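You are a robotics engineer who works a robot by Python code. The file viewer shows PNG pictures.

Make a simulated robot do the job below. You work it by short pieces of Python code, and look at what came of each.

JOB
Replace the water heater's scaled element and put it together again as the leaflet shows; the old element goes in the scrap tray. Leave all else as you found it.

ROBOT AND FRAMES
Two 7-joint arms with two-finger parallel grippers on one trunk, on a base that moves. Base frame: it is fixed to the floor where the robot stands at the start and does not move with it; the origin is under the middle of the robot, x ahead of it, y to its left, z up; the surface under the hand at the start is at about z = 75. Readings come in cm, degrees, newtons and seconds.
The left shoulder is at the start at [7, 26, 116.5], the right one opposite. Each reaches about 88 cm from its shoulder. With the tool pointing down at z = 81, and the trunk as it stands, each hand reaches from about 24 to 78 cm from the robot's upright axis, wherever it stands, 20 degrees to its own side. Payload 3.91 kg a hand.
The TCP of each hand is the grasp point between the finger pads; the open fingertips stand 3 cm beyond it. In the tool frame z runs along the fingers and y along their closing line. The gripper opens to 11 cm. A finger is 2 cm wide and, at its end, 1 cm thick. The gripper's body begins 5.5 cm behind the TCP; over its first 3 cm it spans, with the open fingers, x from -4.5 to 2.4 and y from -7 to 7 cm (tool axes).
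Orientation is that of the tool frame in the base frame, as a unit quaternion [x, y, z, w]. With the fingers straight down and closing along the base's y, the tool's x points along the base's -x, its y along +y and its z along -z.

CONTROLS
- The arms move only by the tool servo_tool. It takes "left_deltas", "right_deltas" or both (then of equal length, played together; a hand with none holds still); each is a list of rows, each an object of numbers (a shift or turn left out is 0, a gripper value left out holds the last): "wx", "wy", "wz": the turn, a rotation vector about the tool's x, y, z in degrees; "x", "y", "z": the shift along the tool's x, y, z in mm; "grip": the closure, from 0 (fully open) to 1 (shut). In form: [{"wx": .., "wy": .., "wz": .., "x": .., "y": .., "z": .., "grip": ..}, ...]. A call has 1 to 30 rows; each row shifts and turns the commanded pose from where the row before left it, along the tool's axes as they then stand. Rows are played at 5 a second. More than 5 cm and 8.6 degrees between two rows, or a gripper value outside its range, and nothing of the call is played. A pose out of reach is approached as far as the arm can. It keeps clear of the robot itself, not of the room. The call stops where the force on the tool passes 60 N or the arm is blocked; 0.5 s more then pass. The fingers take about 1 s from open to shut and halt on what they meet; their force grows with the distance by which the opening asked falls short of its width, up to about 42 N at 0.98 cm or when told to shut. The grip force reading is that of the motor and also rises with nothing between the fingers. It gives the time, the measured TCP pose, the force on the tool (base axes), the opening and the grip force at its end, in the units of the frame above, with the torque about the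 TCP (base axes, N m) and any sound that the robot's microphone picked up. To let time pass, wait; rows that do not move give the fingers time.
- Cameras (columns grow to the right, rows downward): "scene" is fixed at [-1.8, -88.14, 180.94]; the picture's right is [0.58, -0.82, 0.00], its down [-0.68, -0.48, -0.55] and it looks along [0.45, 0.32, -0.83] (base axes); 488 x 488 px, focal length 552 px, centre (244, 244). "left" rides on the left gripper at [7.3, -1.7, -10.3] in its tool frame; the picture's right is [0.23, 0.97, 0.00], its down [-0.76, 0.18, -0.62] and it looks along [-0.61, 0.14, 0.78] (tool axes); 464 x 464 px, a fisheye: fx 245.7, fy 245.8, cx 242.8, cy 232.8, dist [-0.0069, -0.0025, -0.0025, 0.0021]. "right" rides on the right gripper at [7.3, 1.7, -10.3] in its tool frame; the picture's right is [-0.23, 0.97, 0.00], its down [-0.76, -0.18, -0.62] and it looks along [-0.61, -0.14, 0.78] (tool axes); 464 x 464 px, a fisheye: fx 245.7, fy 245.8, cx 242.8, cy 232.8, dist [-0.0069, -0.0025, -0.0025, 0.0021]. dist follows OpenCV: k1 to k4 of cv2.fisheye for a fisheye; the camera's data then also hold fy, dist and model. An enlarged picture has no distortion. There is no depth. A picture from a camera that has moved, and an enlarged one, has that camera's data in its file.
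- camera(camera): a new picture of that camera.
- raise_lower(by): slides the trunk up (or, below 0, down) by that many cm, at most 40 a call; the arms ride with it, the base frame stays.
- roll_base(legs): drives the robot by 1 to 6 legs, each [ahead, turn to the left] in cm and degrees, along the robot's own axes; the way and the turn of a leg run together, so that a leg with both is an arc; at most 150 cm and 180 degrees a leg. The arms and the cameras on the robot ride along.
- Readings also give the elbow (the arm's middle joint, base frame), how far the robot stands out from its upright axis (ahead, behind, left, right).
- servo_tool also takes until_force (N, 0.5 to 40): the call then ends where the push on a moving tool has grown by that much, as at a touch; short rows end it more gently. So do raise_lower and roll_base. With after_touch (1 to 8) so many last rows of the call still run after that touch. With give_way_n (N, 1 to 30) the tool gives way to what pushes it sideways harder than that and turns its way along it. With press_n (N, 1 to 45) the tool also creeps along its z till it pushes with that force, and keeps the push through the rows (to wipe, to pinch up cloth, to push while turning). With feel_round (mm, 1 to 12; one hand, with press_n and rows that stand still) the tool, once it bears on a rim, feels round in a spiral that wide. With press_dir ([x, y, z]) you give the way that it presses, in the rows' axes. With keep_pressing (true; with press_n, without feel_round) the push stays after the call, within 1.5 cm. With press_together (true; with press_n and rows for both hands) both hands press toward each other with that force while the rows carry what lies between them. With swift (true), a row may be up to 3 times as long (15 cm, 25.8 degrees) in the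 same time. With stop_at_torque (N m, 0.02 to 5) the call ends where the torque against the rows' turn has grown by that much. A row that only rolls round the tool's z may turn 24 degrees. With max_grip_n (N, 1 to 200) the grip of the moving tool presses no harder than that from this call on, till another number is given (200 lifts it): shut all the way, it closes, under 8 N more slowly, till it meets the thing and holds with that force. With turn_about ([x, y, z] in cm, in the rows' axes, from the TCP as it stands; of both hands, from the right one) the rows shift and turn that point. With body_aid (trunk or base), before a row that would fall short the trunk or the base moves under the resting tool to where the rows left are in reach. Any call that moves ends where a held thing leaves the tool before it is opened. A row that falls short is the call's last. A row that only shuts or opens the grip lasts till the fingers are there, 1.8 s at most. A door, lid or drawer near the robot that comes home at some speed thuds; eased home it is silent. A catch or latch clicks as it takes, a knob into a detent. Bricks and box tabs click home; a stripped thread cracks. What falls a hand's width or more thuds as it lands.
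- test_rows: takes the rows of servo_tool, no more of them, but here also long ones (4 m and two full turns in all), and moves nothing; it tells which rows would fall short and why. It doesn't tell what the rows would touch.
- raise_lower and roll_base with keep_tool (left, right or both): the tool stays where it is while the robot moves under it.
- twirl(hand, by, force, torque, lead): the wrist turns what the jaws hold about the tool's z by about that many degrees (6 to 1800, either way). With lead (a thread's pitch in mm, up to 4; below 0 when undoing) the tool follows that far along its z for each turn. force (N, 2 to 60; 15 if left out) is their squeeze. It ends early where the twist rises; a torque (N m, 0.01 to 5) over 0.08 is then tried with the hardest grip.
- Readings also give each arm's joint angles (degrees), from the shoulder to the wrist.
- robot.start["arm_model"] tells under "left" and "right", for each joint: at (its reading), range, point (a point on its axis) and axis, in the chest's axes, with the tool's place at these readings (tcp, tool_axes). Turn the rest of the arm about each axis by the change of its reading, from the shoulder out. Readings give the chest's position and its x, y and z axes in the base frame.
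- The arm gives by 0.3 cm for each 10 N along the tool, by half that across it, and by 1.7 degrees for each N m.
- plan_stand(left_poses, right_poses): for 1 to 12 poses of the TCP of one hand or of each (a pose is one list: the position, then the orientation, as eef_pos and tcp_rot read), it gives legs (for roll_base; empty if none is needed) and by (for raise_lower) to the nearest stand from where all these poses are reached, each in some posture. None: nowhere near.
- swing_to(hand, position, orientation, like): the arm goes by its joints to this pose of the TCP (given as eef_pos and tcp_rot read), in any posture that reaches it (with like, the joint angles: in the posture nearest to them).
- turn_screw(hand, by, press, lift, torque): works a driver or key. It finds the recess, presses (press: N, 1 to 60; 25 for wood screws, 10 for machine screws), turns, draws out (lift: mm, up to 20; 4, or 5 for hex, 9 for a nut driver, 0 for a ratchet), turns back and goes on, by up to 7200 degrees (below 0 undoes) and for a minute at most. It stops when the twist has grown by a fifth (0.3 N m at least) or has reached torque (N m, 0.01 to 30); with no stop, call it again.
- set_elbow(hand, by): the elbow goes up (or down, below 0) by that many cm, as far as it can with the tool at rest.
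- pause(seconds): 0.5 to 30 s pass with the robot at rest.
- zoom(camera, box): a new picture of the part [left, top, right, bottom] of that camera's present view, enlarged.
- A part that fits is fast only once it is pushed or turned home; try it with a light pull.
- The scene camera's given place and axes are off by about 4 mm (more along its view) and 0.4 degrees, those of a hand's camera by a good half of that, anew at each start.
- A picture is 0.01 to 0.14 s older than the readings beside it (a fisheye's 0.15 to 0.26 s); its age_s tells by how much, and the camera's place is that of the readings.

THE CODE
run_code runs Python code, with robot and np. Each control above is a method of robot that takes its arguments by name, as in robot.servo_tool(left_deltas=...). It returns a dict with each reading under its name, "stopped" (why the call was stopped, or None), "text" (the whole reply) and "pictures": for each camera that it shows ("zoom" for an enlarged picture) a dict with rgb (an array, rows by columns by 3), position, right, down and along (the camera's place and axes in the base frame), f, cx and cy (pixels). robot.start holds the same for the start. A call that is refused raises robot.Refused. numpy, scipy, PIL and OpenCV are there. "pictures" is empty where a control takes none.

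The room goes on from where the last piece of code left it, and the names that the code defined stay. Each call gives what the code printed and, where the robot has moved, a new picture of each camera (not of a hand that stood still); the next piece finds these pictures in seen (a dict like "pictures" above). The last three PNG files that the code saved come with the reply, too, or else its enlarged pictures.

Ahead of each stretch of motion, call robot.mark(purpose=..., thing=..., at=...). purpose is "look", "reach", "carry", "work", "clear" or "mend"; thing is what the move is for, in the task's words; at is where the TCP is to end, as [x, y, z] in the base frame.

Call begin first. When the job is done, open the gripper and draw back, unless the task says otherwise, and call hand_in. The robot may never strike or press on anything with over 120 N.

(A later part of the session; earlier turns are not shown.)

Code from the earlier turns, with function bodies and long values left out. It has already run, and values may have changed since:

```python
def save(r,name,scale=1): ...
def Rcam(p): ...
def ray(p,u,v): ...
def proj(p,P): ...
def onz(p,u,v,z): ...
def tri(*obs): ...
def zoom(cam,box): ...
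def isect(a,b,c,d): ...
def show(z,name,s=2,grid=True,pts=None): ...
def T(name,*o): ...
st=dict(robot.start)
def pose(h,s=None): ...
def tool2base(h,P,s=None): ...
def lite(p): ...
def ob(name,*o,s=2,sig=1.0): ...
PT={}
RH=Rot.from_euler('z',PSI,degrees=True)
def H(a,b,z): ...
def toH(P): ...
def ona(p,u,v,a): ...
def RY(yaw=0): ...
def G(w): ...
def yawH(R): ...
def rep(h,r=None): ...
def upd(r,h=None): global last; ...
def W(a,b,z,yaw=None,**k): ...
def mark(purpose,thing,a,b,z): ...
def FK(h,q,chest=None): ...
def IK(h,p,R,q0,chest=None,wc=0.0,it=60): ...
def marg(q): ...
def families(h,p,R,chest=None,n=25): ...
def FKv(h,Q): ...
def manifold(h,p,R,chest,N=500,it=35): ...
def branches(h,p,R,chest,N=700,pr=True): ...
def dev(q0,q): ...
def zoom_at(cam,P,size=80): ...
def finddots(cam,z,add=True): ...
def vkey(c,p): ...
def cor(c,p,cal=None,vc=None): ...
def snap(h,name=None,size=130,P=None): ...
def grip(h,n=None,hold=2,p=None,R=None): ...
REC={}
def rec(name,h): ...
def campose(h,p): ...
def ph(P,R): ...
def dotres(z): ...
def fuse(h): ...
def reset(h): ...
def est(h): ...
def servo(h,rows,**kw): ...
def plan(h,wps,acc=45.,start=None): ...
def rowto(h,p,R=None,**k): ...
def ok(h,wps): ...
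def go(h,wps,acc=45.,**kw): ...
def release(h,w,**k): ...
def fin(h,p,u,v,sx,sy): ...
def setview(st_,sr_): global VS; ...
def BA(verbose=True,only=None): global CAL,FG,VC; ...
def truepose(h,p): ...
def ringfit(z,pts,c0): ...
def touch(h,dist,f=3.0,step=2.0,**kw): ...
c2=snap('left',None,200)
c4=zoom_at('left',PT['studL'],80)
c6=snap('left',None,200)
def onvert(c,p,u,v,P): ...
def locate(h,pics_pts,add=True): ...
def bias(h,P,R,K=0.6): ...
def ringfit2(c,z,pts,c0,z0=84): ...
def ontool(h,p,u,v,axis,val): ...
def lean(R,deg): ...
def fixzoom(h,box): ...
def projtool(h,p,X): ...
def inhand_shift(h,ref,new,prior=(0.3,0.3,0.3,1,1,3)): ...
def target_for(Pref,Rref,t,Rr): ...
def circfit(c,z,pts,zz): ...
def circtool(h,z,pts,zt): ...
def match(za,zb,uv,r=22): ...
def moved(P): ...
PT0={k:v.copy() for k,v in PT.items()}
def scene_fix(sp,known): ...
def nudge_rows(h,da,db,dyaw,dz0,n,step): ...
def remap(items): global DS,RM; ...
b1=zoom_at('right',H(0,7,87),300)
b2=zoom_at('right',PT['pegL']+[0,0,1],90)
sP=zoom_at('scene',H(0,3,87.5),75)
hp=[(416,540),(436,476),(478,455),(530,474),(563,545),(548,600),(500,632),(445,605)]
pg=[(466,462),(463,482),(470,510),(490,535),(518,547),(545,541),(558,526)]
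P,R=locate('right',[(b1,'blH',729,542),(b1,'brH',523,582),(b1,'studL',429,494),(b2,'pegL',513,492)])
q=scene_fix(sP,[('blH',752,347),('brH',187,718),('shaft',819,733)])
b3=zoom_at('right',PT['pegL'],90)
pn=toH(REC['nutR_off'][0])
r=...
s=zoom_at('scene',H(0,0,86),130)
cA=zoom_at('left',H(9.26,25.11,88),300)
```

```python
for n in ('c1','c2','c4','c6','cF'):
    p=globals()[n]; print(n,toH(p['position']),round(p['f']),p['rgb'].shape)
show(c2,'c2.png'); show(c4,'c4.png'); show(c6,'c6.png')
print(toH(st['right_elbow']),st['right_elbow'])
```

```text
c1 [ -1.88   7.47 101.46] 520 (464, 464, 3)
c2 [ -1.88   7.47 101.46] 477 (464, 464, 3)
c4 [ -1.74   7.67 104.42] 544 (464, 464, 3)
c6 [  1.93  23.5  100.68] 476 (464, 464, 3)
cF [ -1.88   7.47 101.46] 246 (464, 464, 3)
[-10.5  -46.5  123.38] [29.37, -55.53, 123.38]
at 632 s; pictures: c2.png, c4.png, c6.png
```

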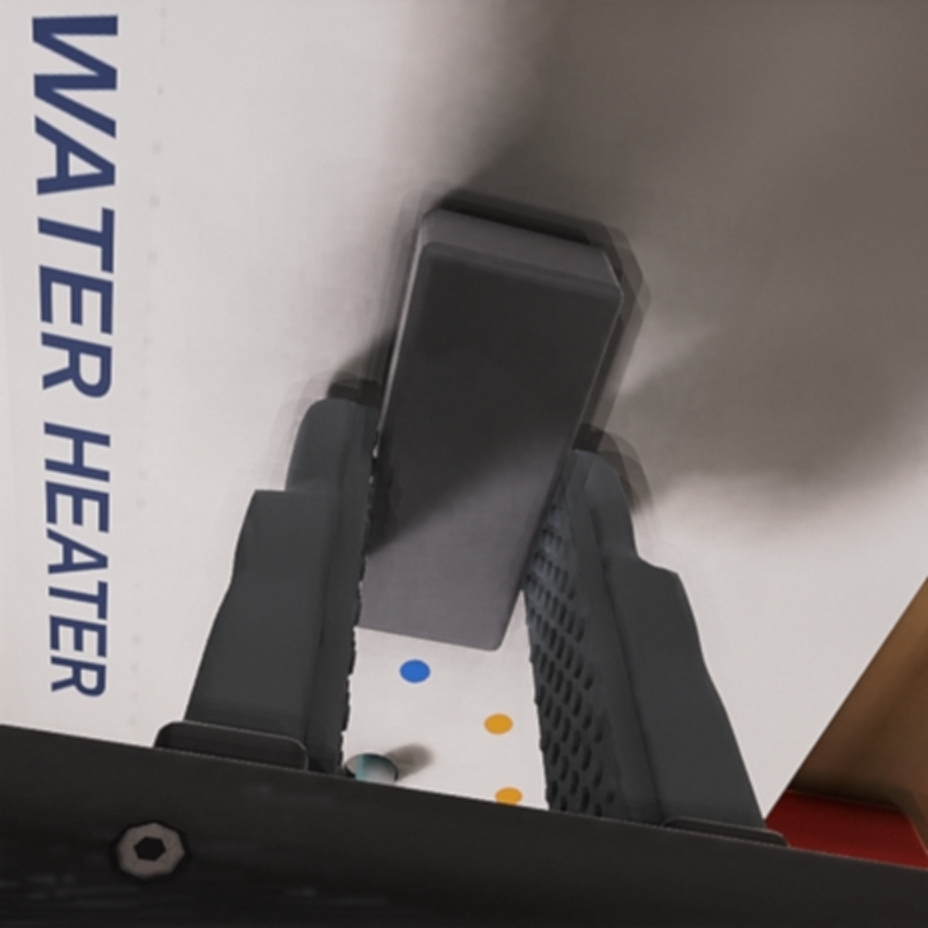

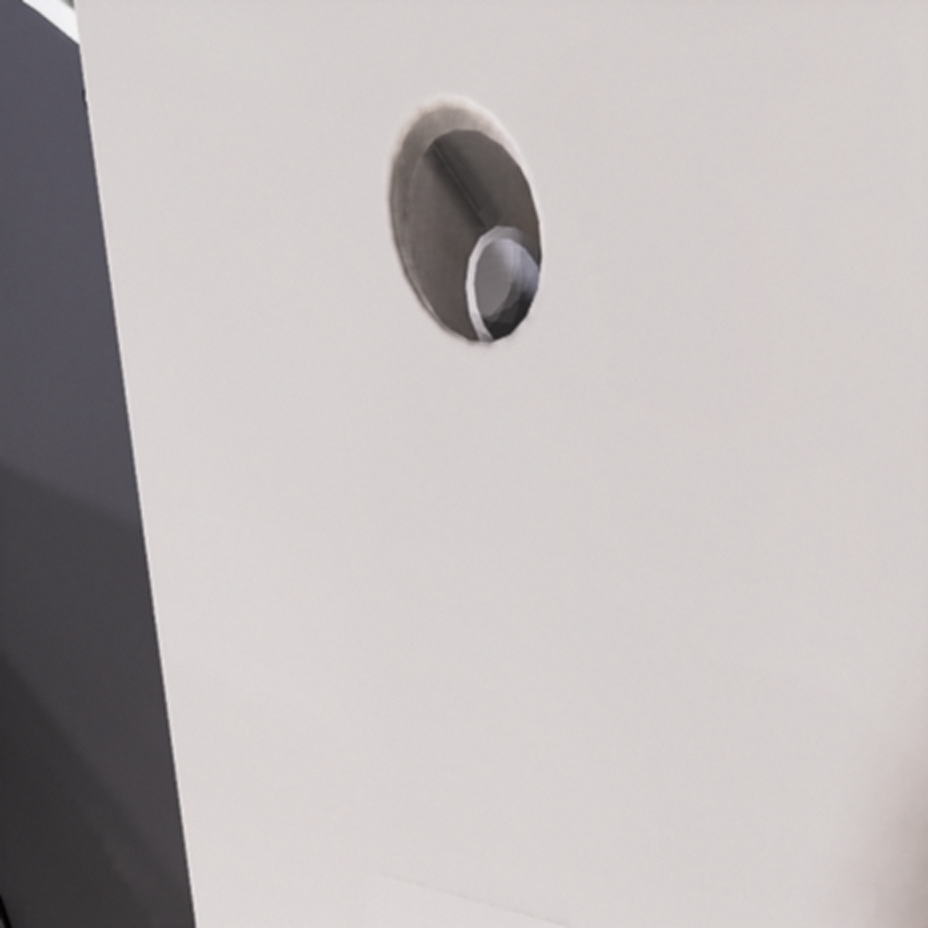

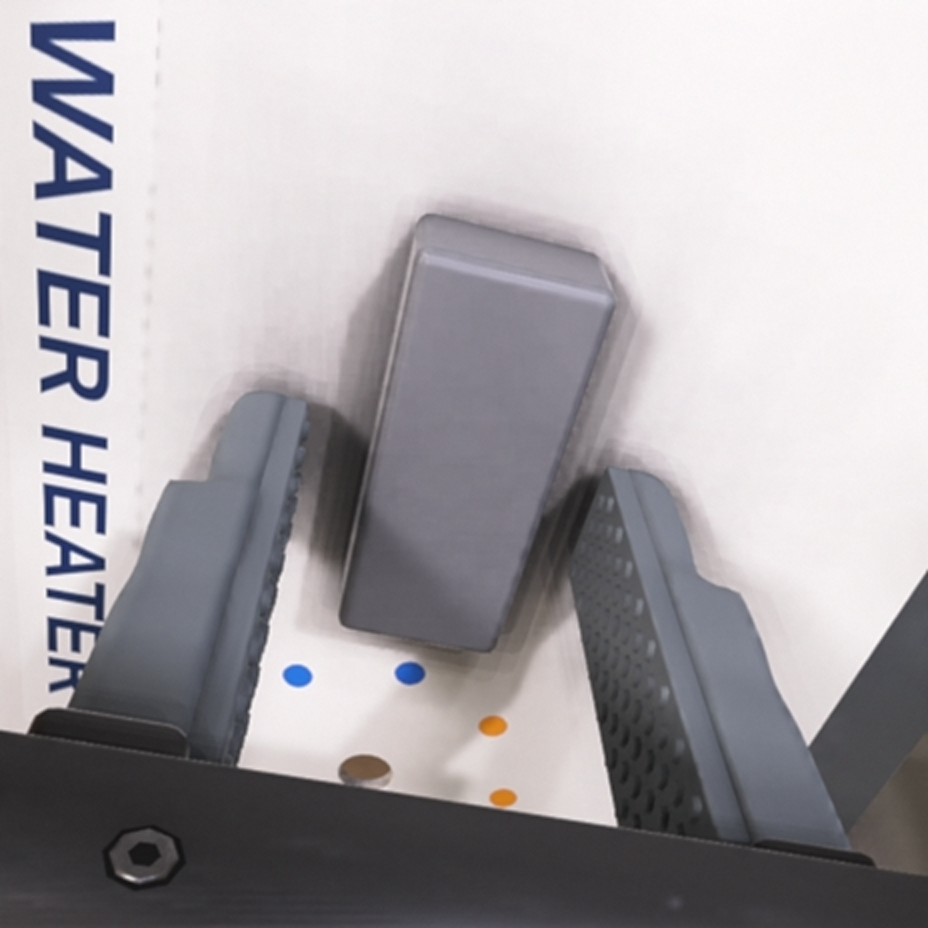

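```python
ref=[(297,676),(410,673),(492,726),(503,797),(365,771)]
print('c6',[ontool('left',c6,u,v,2,3.38)[:2].round(2).tolist() for u,v in ref])
print('c2',[ontool('left',c2,u,v,2,3.38)[:2].round(2).tolist() for u,v in [(414,671),(498,724),(508,796),(372,768)]], 'holeL',ontool('left',c4,465,219,2,3.38), 'stud',ontool('left',c4,500,280,2,4.4))
new=[(399,653),(446,651),(479,675),(484,708),(427,696),(325,137),(519,756)]
for zt in (6.7,6.8,6.9,7.0):
    X=np.array([ontool('left',cA,u,v,2,zt)[:2] for u,v in new]); print(zt,X.round(2).tolist(),np.linalg.norm(X[-1]-X[-2]).round(2))
print(np.linalg.norm(PT['studL']-PT['studR']))
Pc,Rc=REC['cover_on'][:2]
print({k:Rc.inv().apply(PT0[k]-Pc).round(2).tolist() for k in ('blue1','blue2','or1','or2','shaft','studL','studR','cFL','cFR','cNL','cNR')})
```

```text
c6 [[-4.67, -1.73], [-4.12, 0.31], [-5.1, 2.15], [-7.02, 2.91], [-6.89, -0.03]]
c2 [[-4.22, 0.29], [-5.19, 2.17], [-7.16, 2.93], [-6.96, 0.01]] holeL [10.04 -5.77  3.38] stud [10.01 -5.79  4.4 ]
6.7 [[-4.84, -1.84], [-4.25, 0.21], [-5.25, 2.0], [-7.21, 2.78], [-7.07, -0.14], [9.85, -5.79], [-10.21, 5.57]] 23.05
6.8 [[-4.91, -1.84], [-4.32, 0.22], [-5.32, 2.03], [-7.3, 2.8], [-7.16, -0.13], [9.86, -5.81], [-10.31, 5.62]] 23.18
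6.9 [[-4.98, -1.84], [-4.39, 0.23], [-5.4, 2.05], [-7.38, 2.83], [-7.24, -0.12], [9.88, -5.84], [-10.41, 5.66]] 23.32
7.0 [[-5.05, -1.84], [-4.46, 0.24], [-5.47, 2.07], [-7.47, 2.86], [-7.33, -0.11], [9.89, -5.86], [-10.52, 5.71]] 23.46
23.407214478704727
{'blue1': [-4.83, -1.68, 3.41], 'blue2': [-4.27, 0.35, 3.41], 'or1': [-5.22, 2.24, 3.4], 'or2': [-7.18, 3.01, 3.4], 'shaft': [-7.22, 0.06, 1.84], 'studL': [9.92, -5.75, 1.46], 'studR': [-10.39, 5.89, 1.44], 'cFL': [12.33, 8.51, 3.41], 'cFR': [-12.66, 8.54, 3.41], 'cNL': [12.2, -8.45, 3.44], 'cNR': [-12.74, -8.4, 3.44]}
at 632 s; pictures: none, as the robot has not moved
```

```python
mark('reach','cover',9.3,25.1,90.4)
r=servo('left',[{'x':-1.0,'y':-1.3,'wz':0.3,'z':6},{'z':6},{'z':6},{'z':6},{'z':6},{'z':5}],until_force=4)
if not r['stopped']:
    r=grip('left',200)
d1=zoom_at('left',tool2base('left',[0,0,3.4]),215); show(d1,'a.png')
d2=zoom_at('left',tool2base('left',[10,-5.8,3.4]),90); show(d2,'b.png')
```

```text
left t=633.6 H=[ 9.26 25.17 90.44] yaw=-0.7 lean=[0.1  0.24] F=[0.68 0.21 0.3 ] T=[-0.01 -0.02 -0.02] w=4.78 gf=0.0 stop=None q=[83.2, 6.2, -112.6, 60.2, -66.4, 5.2, 136.7]
    ["left joints allow a turn about the tool's z of: [330.0, -50.0]"]
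    est [ 9.27 25.13 90.39] yaw -0.55 lean [0.06 0.12]
left t=635.0 H=[ 9.27 25.16 90.43] yaw=-0.7 lean=[0.11 0.12] F=[0.24 1.05 0.5 ] T=[-0.03  0.02  0.02] w=2.57 gf=42.2 stop=None q=[83.2, 6.1, -112.6, 60.0, -66.4, 5.2, 136.7]
    ["left joints allow a turn about the tool's z of: [330.0, -50.0]"]
    est [ 9.27 25.14 90.4 ] yaw -0.59 lean [0.08 0.12]
at 635 s; pictures: scene, left, a.png, b.png
```

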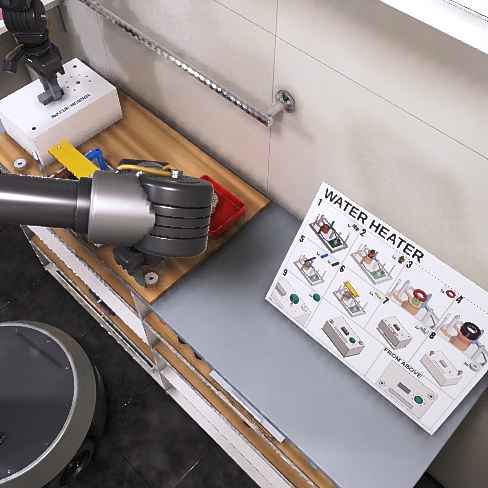

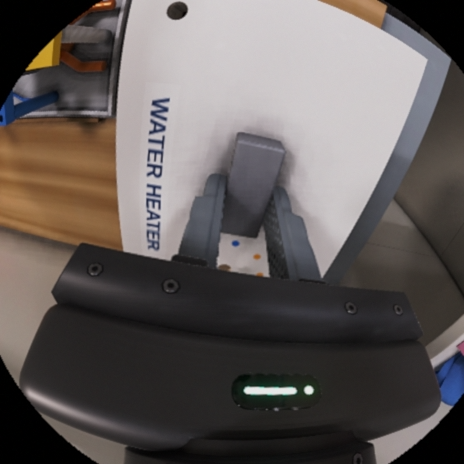

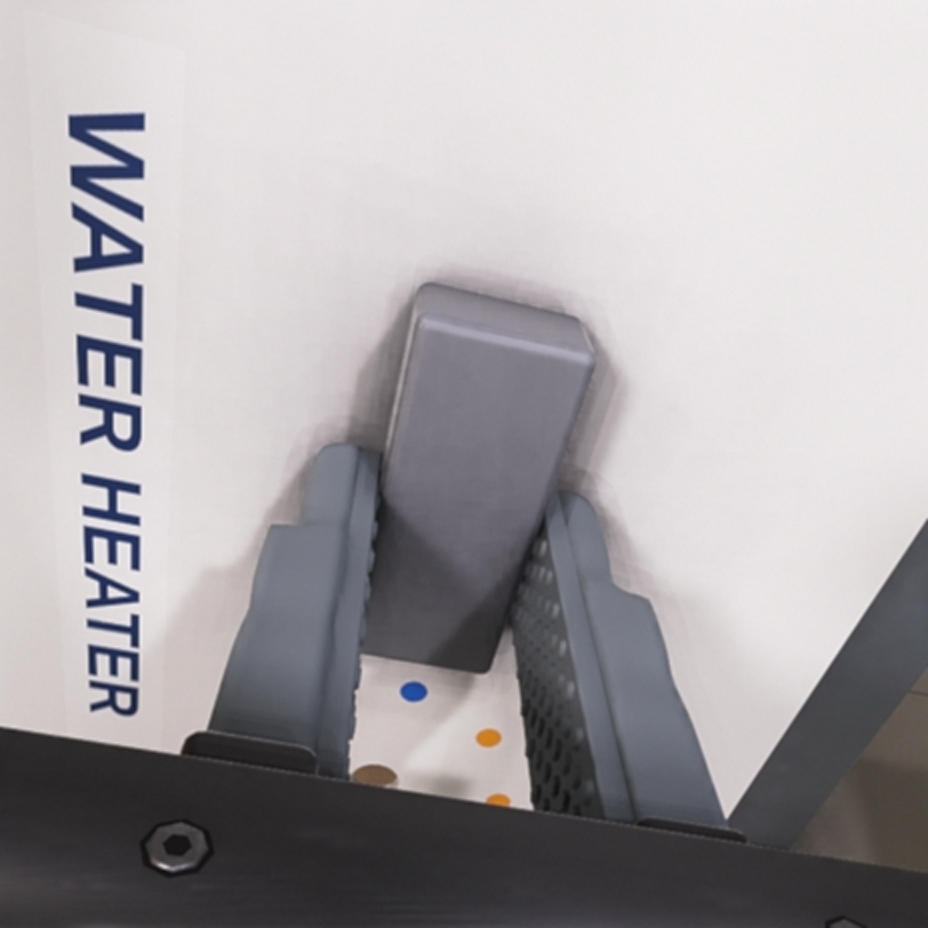

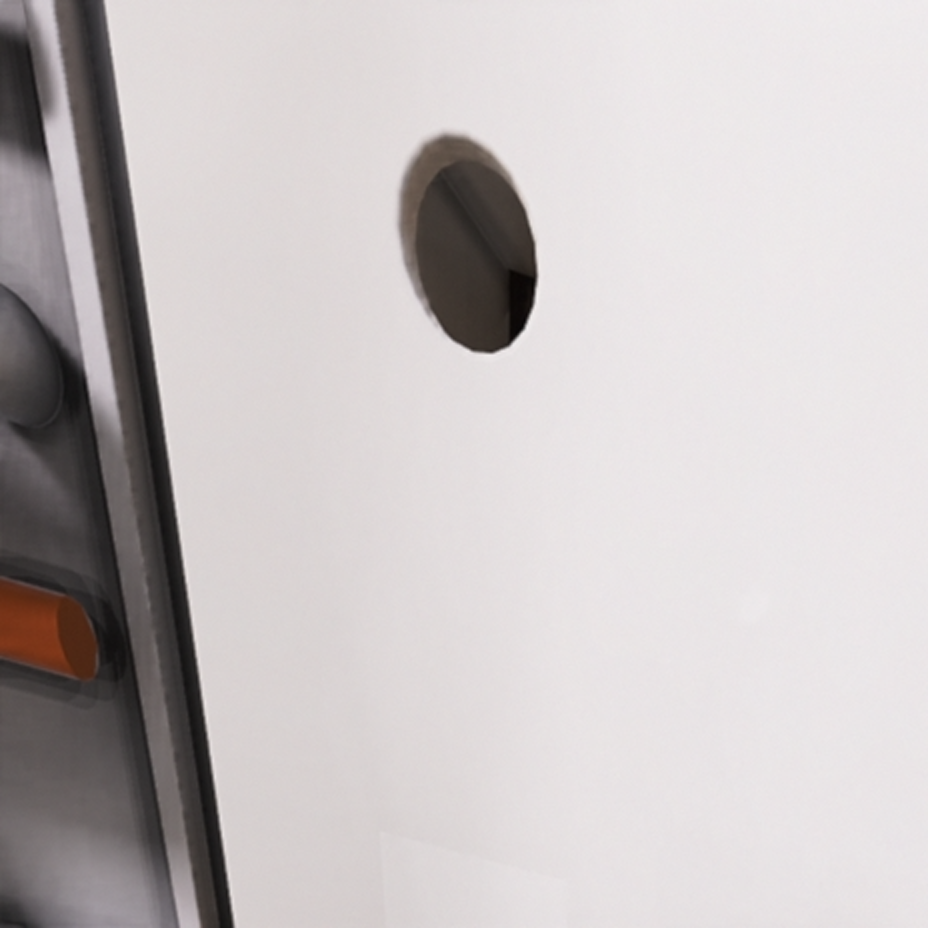

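```python
t_,Rr_=inhand_shift('left',[(c2,414,671,3.38),(c2,498,724,3.38),(c2,508,796,3.38),(c2,372,768,3.38),(c4,465,219,3.38)],[(d1,413,691),(d1,488,737),(d1,497,801),(d1,374,777),(d2,468,243)])
Pt,Rt=target_for(moved(REC['cover_on'][0])+RH.apply([0.04,0.02,0]),REC['cover_on'][1],t_,Rr_); print(ph(Pt,Rt))
tc=toH(Pt); yc=yawH(Rt)
wps=[W(9.27,25.14,94,-0.5,v=8,r=1),W(9.27,25.14,105.8,-0.5,v=14,r=1.5),W(5,13,105.8,-45,v=14,r=5),W(tc[0],tc[1],105.8,yc,v=12,r=1),W(tc[0],tc[1],103.5,yc,v=4)]
rows=plan('left',wps,acc=25); print(len(rows),robot.test_rows(left_deltas=rows[:30])['text'])
```

```text
ref pts [[-4.22, 0.29, 3.38], [-5.19, 2.17, 3.38], [-7.16, 2.93, 3.38], [-6.96, 0.01, 3.38], [10.04, -5.77, 3.38]]
shift [-0.11 -0.02 -0.01  0.11 -0.05 -0.3 ] res [-0.4 -0.2 -0.3  0.2 -0.1  0.1  0.8 -0.   0.  -0. ]
[-0.24  0.27 91.1 ] yaw -90.43 lean [0.02 0.05]
31 every row is in reach
at 635 s; pictures: scene
```

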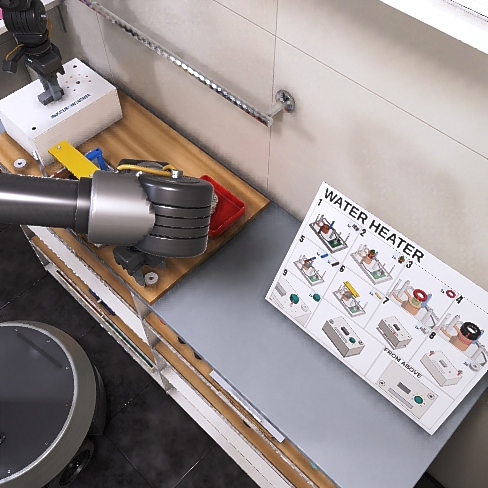

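```python
wps=[W(9.27,25.14,94,-0.5,v=9,r=1),W(9.27,25.14,105.8,-0.5,v=15,r=1.5),W(5,13,105.8,-45,v=14,r=5),W(tc[0],tc[1],105.8,yc,v=12,r=1),W(tc[0],tc[1],103.8,yc,v=5)]
print(len(plan('left',wps,acc=27)))
mark('carry','cover',tc[0],tc[1],103.8)
r=go('left',wps,acc=27)
dz=est('left')[0][2]-91.1
s=zoom_at('scene',H(0,0,92),170); show(cor('scene',s),'s.png',pts=[PT[k]+[0,0,dz] for k in ('cFL','cFR','cNL','cNR')]+[PT[k]*[1,1,0]+[0,0,87.7+dz] for k in ('studL','studR','shaft')]); sC1=s
d3=zoom_at('left',tool2base('left',[0,0,3.4]),215); show(d3,'a.png')
d4=zoom_at('left',tool2base('left',[10,-5.8,3.4]),90); show(d4,'b.png')
```

```text
30
left t=641.5 H=[ -0.29   0.18 103.77] yaw=-90.6 lean=[ 0.25 -0.06] F=[ 0.81  0.03 -3.3 ] T=[-0.01  0.02 -0.02] w=2.57 gf=41.7 stop=None q=[105.2, -19.5, -116.3, 78.5, -61.5, 19.7, 90.2]
    ["left joints allow a turn about the tool's z of: [70.0, -90.0]"]
    est [ -0.26   0.24 103.79] yaw -90.47 lean [ 0.08 -0.02]
at 642 s; pictures: scene, left, s.png, a.png, b.png
```

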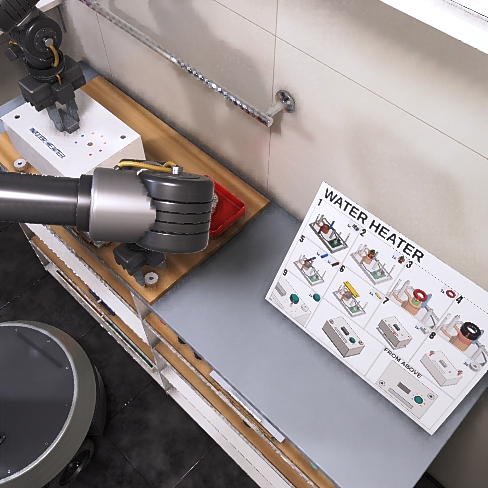

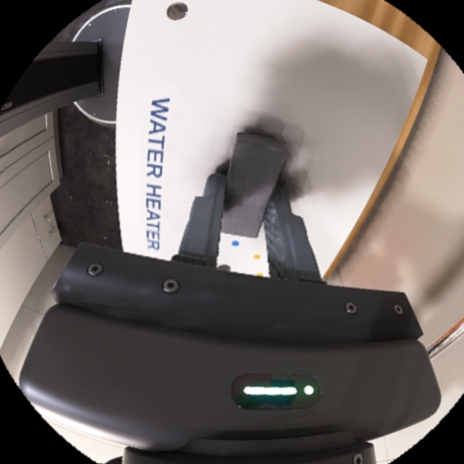

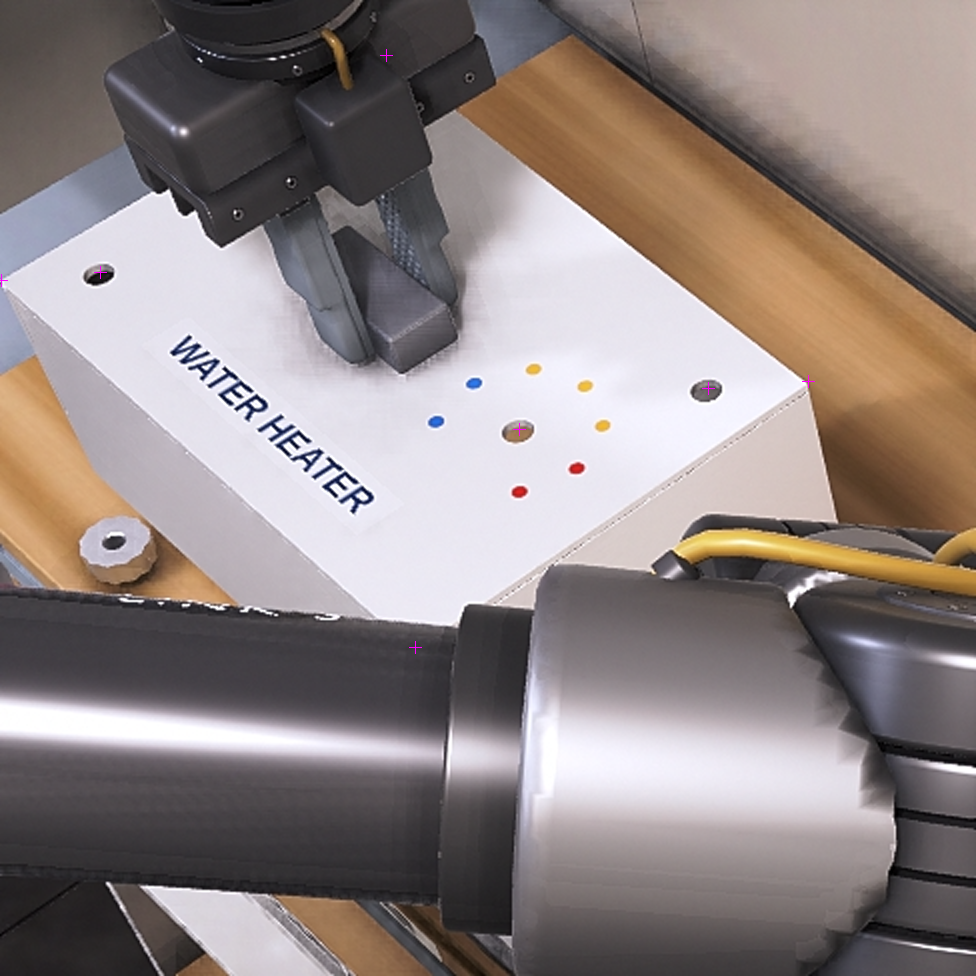

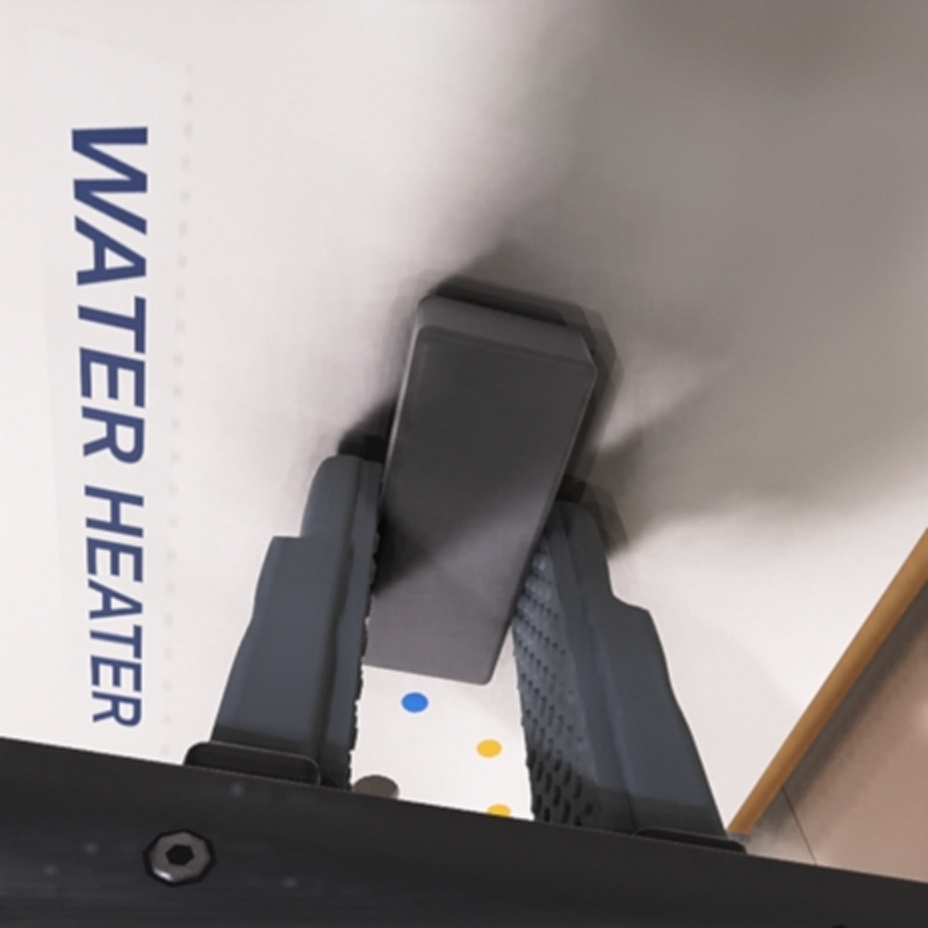

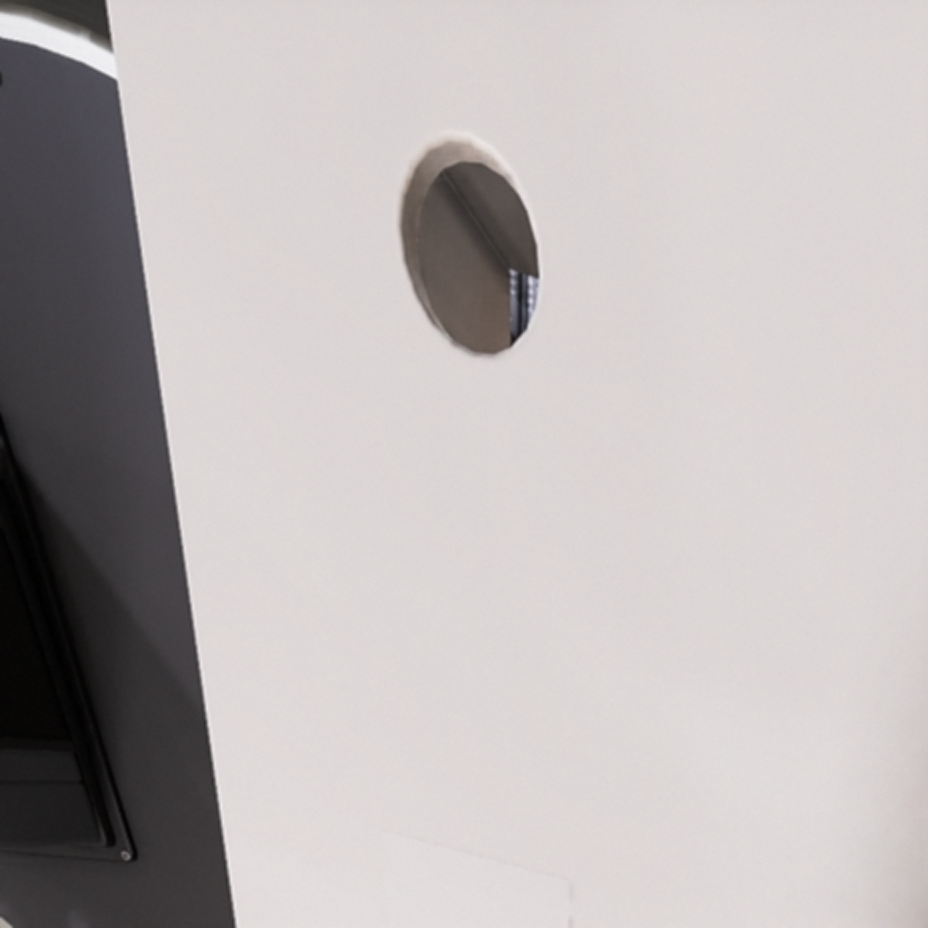

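```python
mark('carry','cover',tc[0],tc[1],93.8)
p,R=est('left'); d=R.inv().apply(H(tc[0]+0.05,tc[1],93.8)-p)*10
r=servo('left',[dict(x=d[0]/20,y=d[1]/20,z=d[2]/20)]*20,until_force=3)
dz=est('left')[0][2]-91.1
s=zoom_at('scene',H(0,0,90),170); show(cor('scene',s),'s.png',pts=[PT[k]+[0,0,dz] for k in ('cFL','cFR','cNL','cNR')]+[PT[k]*[1,1,0]+[0,0,87.7+dz] for k in ('studL','studR','shaft')]); sC2=s
d5=zoom_at('left',tool2base('left',[10,-5.8,3.4]),70); show(d5,'b.png')
```

```text
left t=646.0 H=[-0.08  0.35 93.7 ] yaw=-90.6 lean=[ 0.09 -0.07] F=[ 0.84  0.44 -3.4 ] T=[ 0.    0.   -0.01] w=2.57 gf=41.8 stop=None q=[90.0, -20.9, -118.6, 68.8, -62.9, 9.7, 82.5]
    ["left joints allow a turn about the tool's z of: [260.0, -100.0]"]
    est [-0.19  0.27 93.8 ] yaw -90.47 lean [ 0.08 -0.02]
at 646 s; pictures: scene, left, s.png, b.png
```

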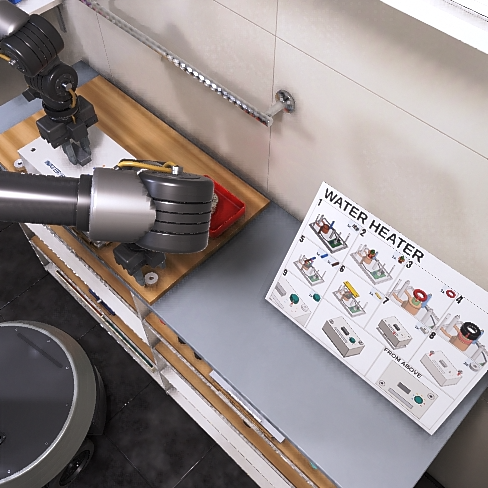

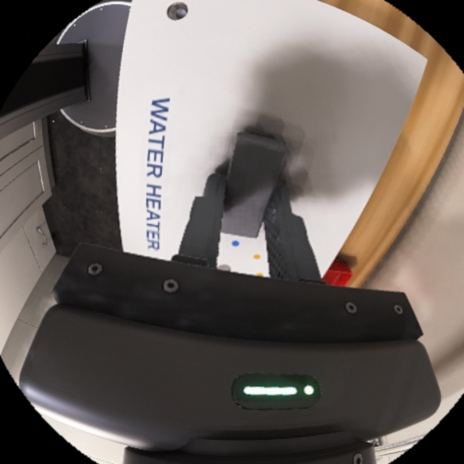

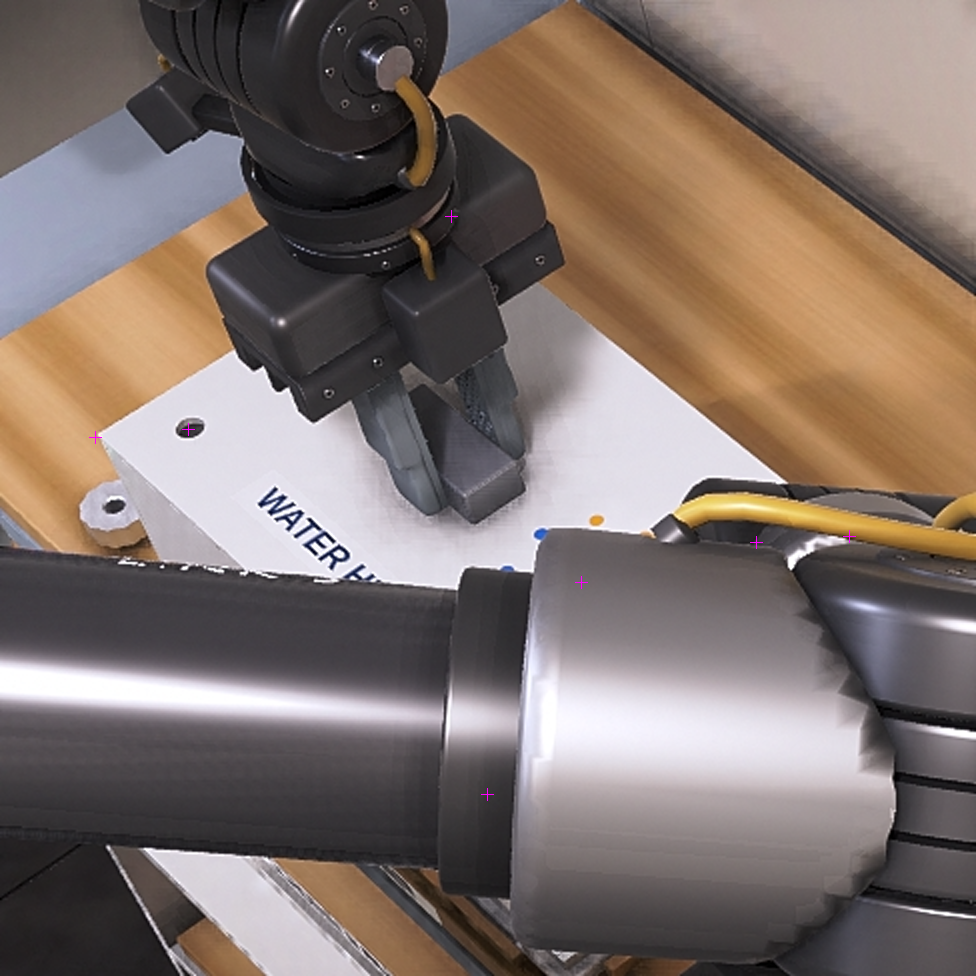

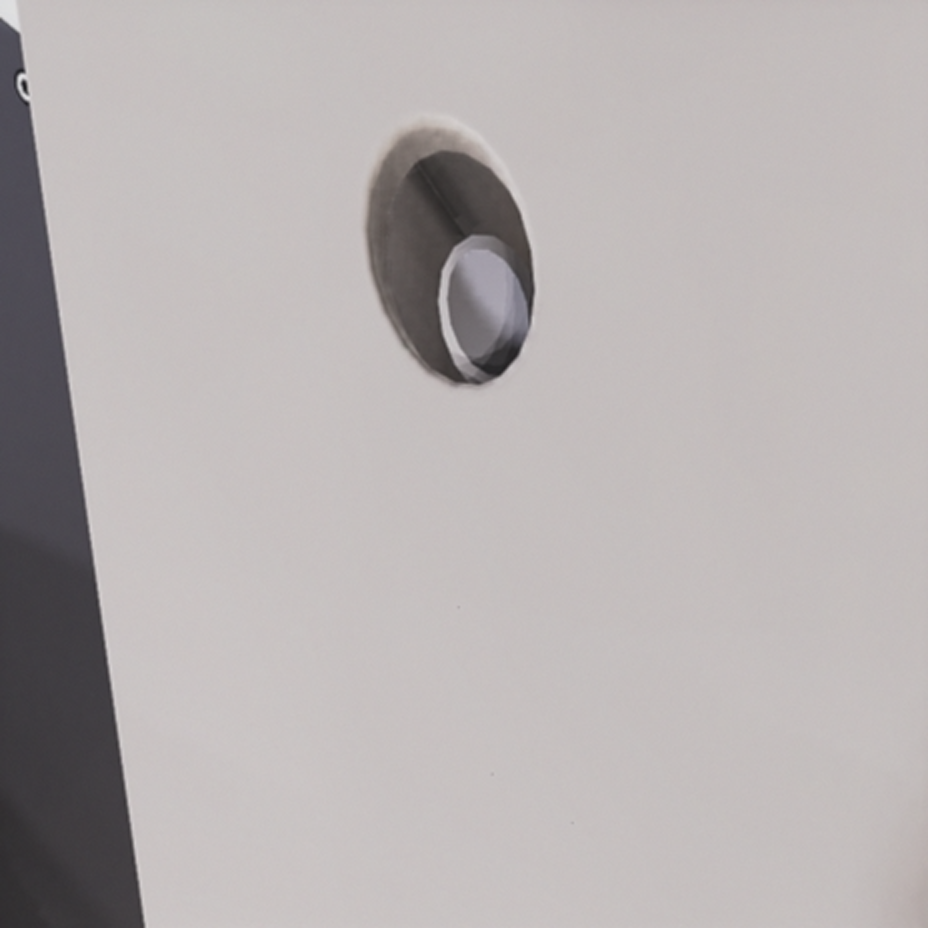

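```python
print('hole',circtool('left',d5,[(428,115),(385,150),(366,225),(385,315),(430,372),(478,388),(520,358),(535,285),(510,180),(475,133)],3.38))
for zt in (4.0,4.1,4.2): print(zt,circtool('left',d5,[(475,250),(453,268),(448,305),(460,345),(478,360),(503,340),(513,300),(500,262)],zt))
q=cor('scene',sC1); zc=87.72+103.79-91.1
for n,u,v in (('studL',98,274),('studR',706,390),('shaft',518,431)): print(n,(toH(onz(q,u/2,v/2,zc))-toH(PT[n]))[:2])
```

```text
hole (array([ 9.88, -5.83,  0.57]), np.float64(0.01610362225851525))
4.0 (array([ 9.83, -5.81,  0.25]), np.float64(0.036816944422997044))
4.1 (array([ 9.85, -5.84,  0.25]), np.float64(0.03707947743962456))
4.2 (array([ 9.87, -5.87,  0.25]), np.float64(0.037342010471761444))
studL [-0.11 -0.03]
studR [-0.13 -0.04]
shaft [-0.11 -0.07]
at 646 s; pictures: none, as the robot has not moved
```

```python
mark('carry','cover',-0.19,0.25,91.1)
r=servo('left',[{'z':2.0,'x':-0.2}]+[{'z':2.0}]*10+[{'z':1.2}]*8,until_force=4)
s=zoom_at('scene',H(0,0,90),170); show(cor('scene',s),'s.png',pts=[PT[k] for k in ('cFL','cFR','cNL','cNR','studL','blue1','blue2','or1')])
d6=zoom_at('left',tool2base('left',[10,-5.8,3.4]),90); show(d6,'b.png')
```

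```text
left t=650.0 H=[-0.07  0.34 91.16] yaw=-90.6 lean=[ 0.17 -0.15] F=[ 0.18 -0.48 -2.6 ] T=[0.01 0.   0.  ] w=2.57 gf=41.9 stop=stopped in row 18 (left hand): the force on the tool changed by as much as was asked; the commanded pose now lies on the row's line, as far along as the tool got q=[85.4, -21.3, -118.5, 64.5, -63.6, 7.0, 79.0]
    ["left joints allow a turn about the tool's z of: [250.0, -100.0]", "stopped in row 18 (left hand): the force on the tool changed by as much as was asked; the commanded pose now lies on the row's line, as far along as the tool got"]
    est [-0.07  0.34 91.16] yaw -90.56 lean [ 0.17 -0.15]
at 650 s; pictures: scene, left, s.png, b.png
```

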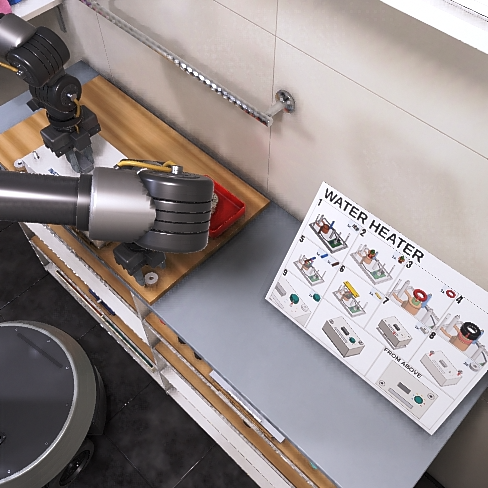

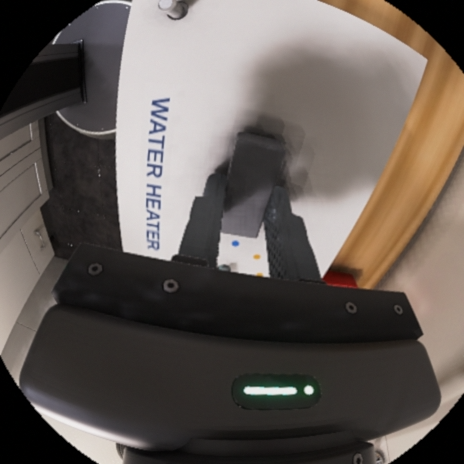

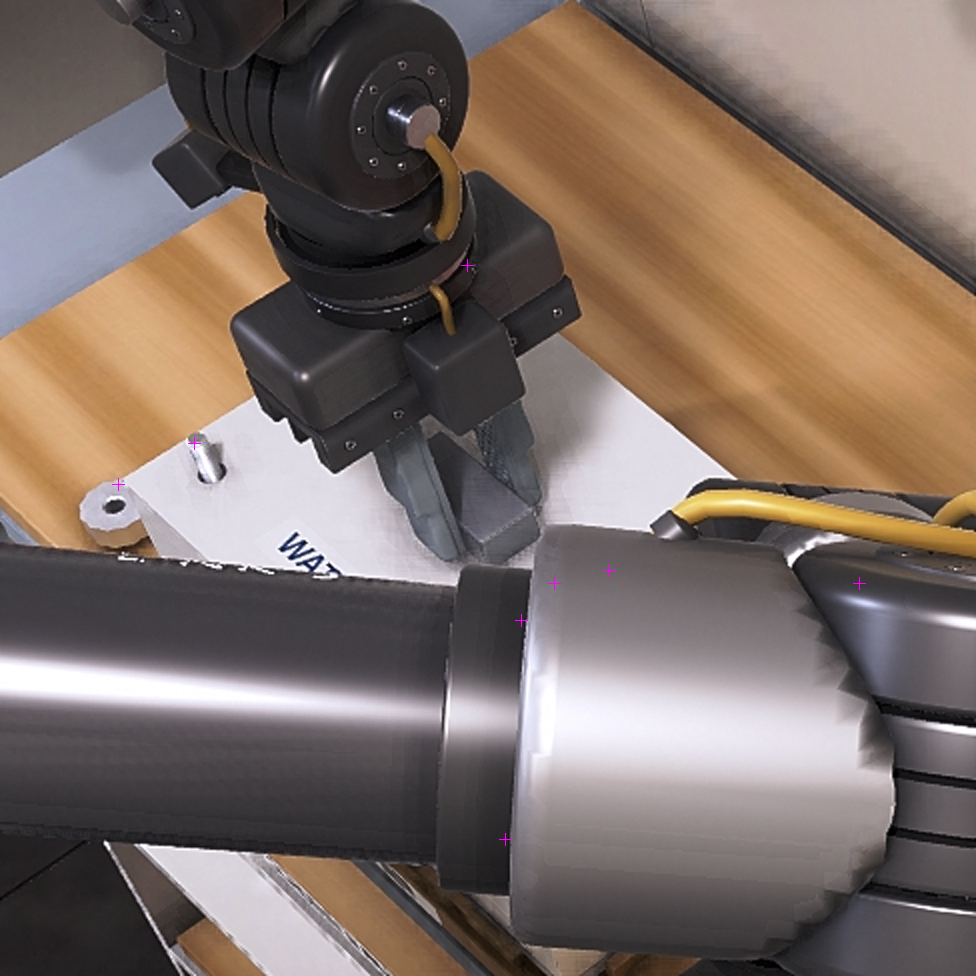

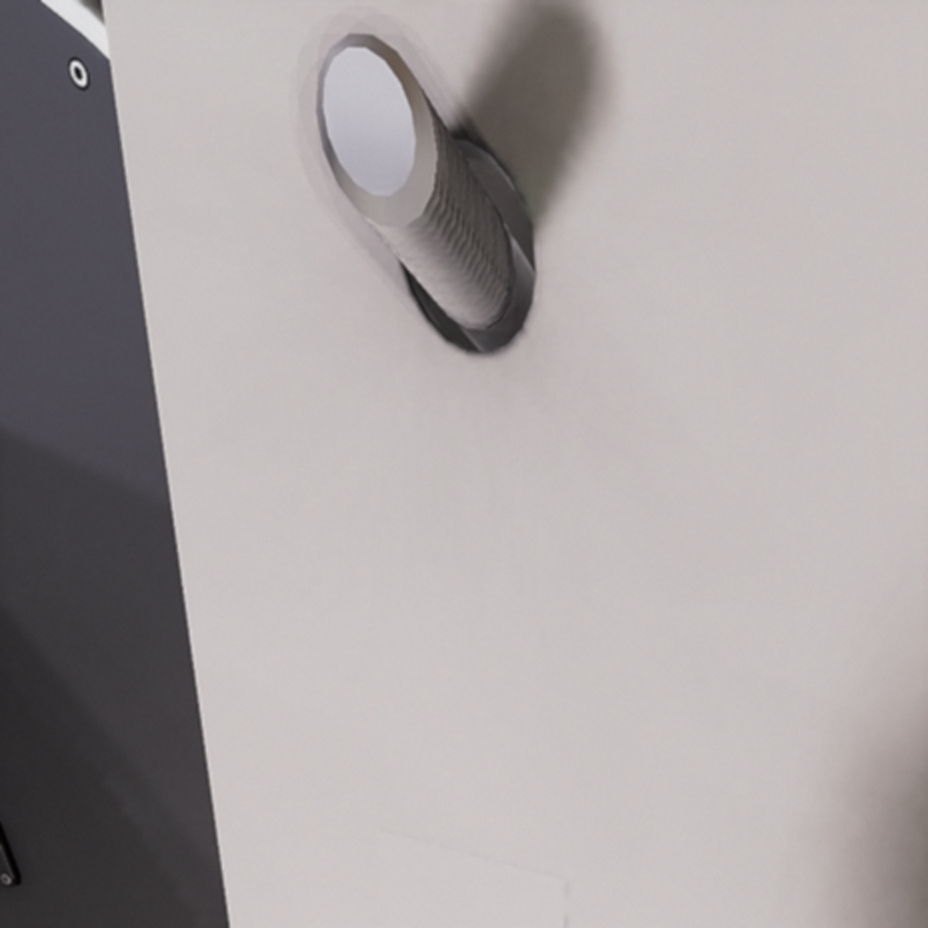

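```python
mark('clear','cover',-0.1,0.3,95)
r=release('left',4.6)
d7=zoom_at('left',tool2base('left',[10,-5.8,3.4]),90); show(d7,'b.png')
pl=toH(REC['nutL_off'][0]); print(pl)
mark('reach','left thumb nut',pl[0],pl[1],83.3)
r=go('left',[W(-0.1,0.32,93,-90.5,v=8,r=0.7),W(-0.5,1.5,96,-90.4,v=14,r=2),W(pl[0],pl[1],96,-90.3,w=4.6,v=18,r=3),W(pl[0],pl[1],88,-90.3,w=4.6,v=10,r=2),W(pl[0],pl[1],83.3,-90.3,w=4.6,v=6)],acc=28)
nL=snap('left','n.png',150)
s=zoom_at('scene',H(0,0,90),170); show(cor('scene',s),'s.png',pts=[PT[k] for k in ('cFL','cFR','cNL','cNR','studL','hFL','hNL','hFR','hNR')])
```

```text
left t=650.8 H=[-0.08  0.38 91.13] yaw=-90.6 lean=[0.16 0.01] F=[ 0.36  0.26 -0.7 ] T=[-0.    0.01 -0.03] w=4.53 gf=0.0 stop=None q=[85.3, -21.3, -118.5, 64.5, -63.6, 7.0, 79.0]
    ["left joints allow a turn about the tool's z of: [250.0, -100.0]"]
    est [-0.08  0.36 91.14] yaw -90.56 lean [ 0.17 -0.06]
[-6.99 21.01 80.28]
left t=654.8 H=[-7.22 20.92 83.41] yaw=-90.1 lean=[-0.01  0.16] F=[0.76 0.32 0.4 ] T=[ 0.01 -0.01  0.03] w=4.53 gf=0.1 stop=None q=[78.1, 10.1, -121.8, 95.6, -57.4, -14.8, 75.4]
    ["left joints allow a turn about the tool's z of: [260.0, -100.0]"]
    est [-7.09 20.97 83.34] yaw -90.24 lean [-0.01  0.07]
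at 655 s; pictures: scene, left, b.png, n.png, s.png
```

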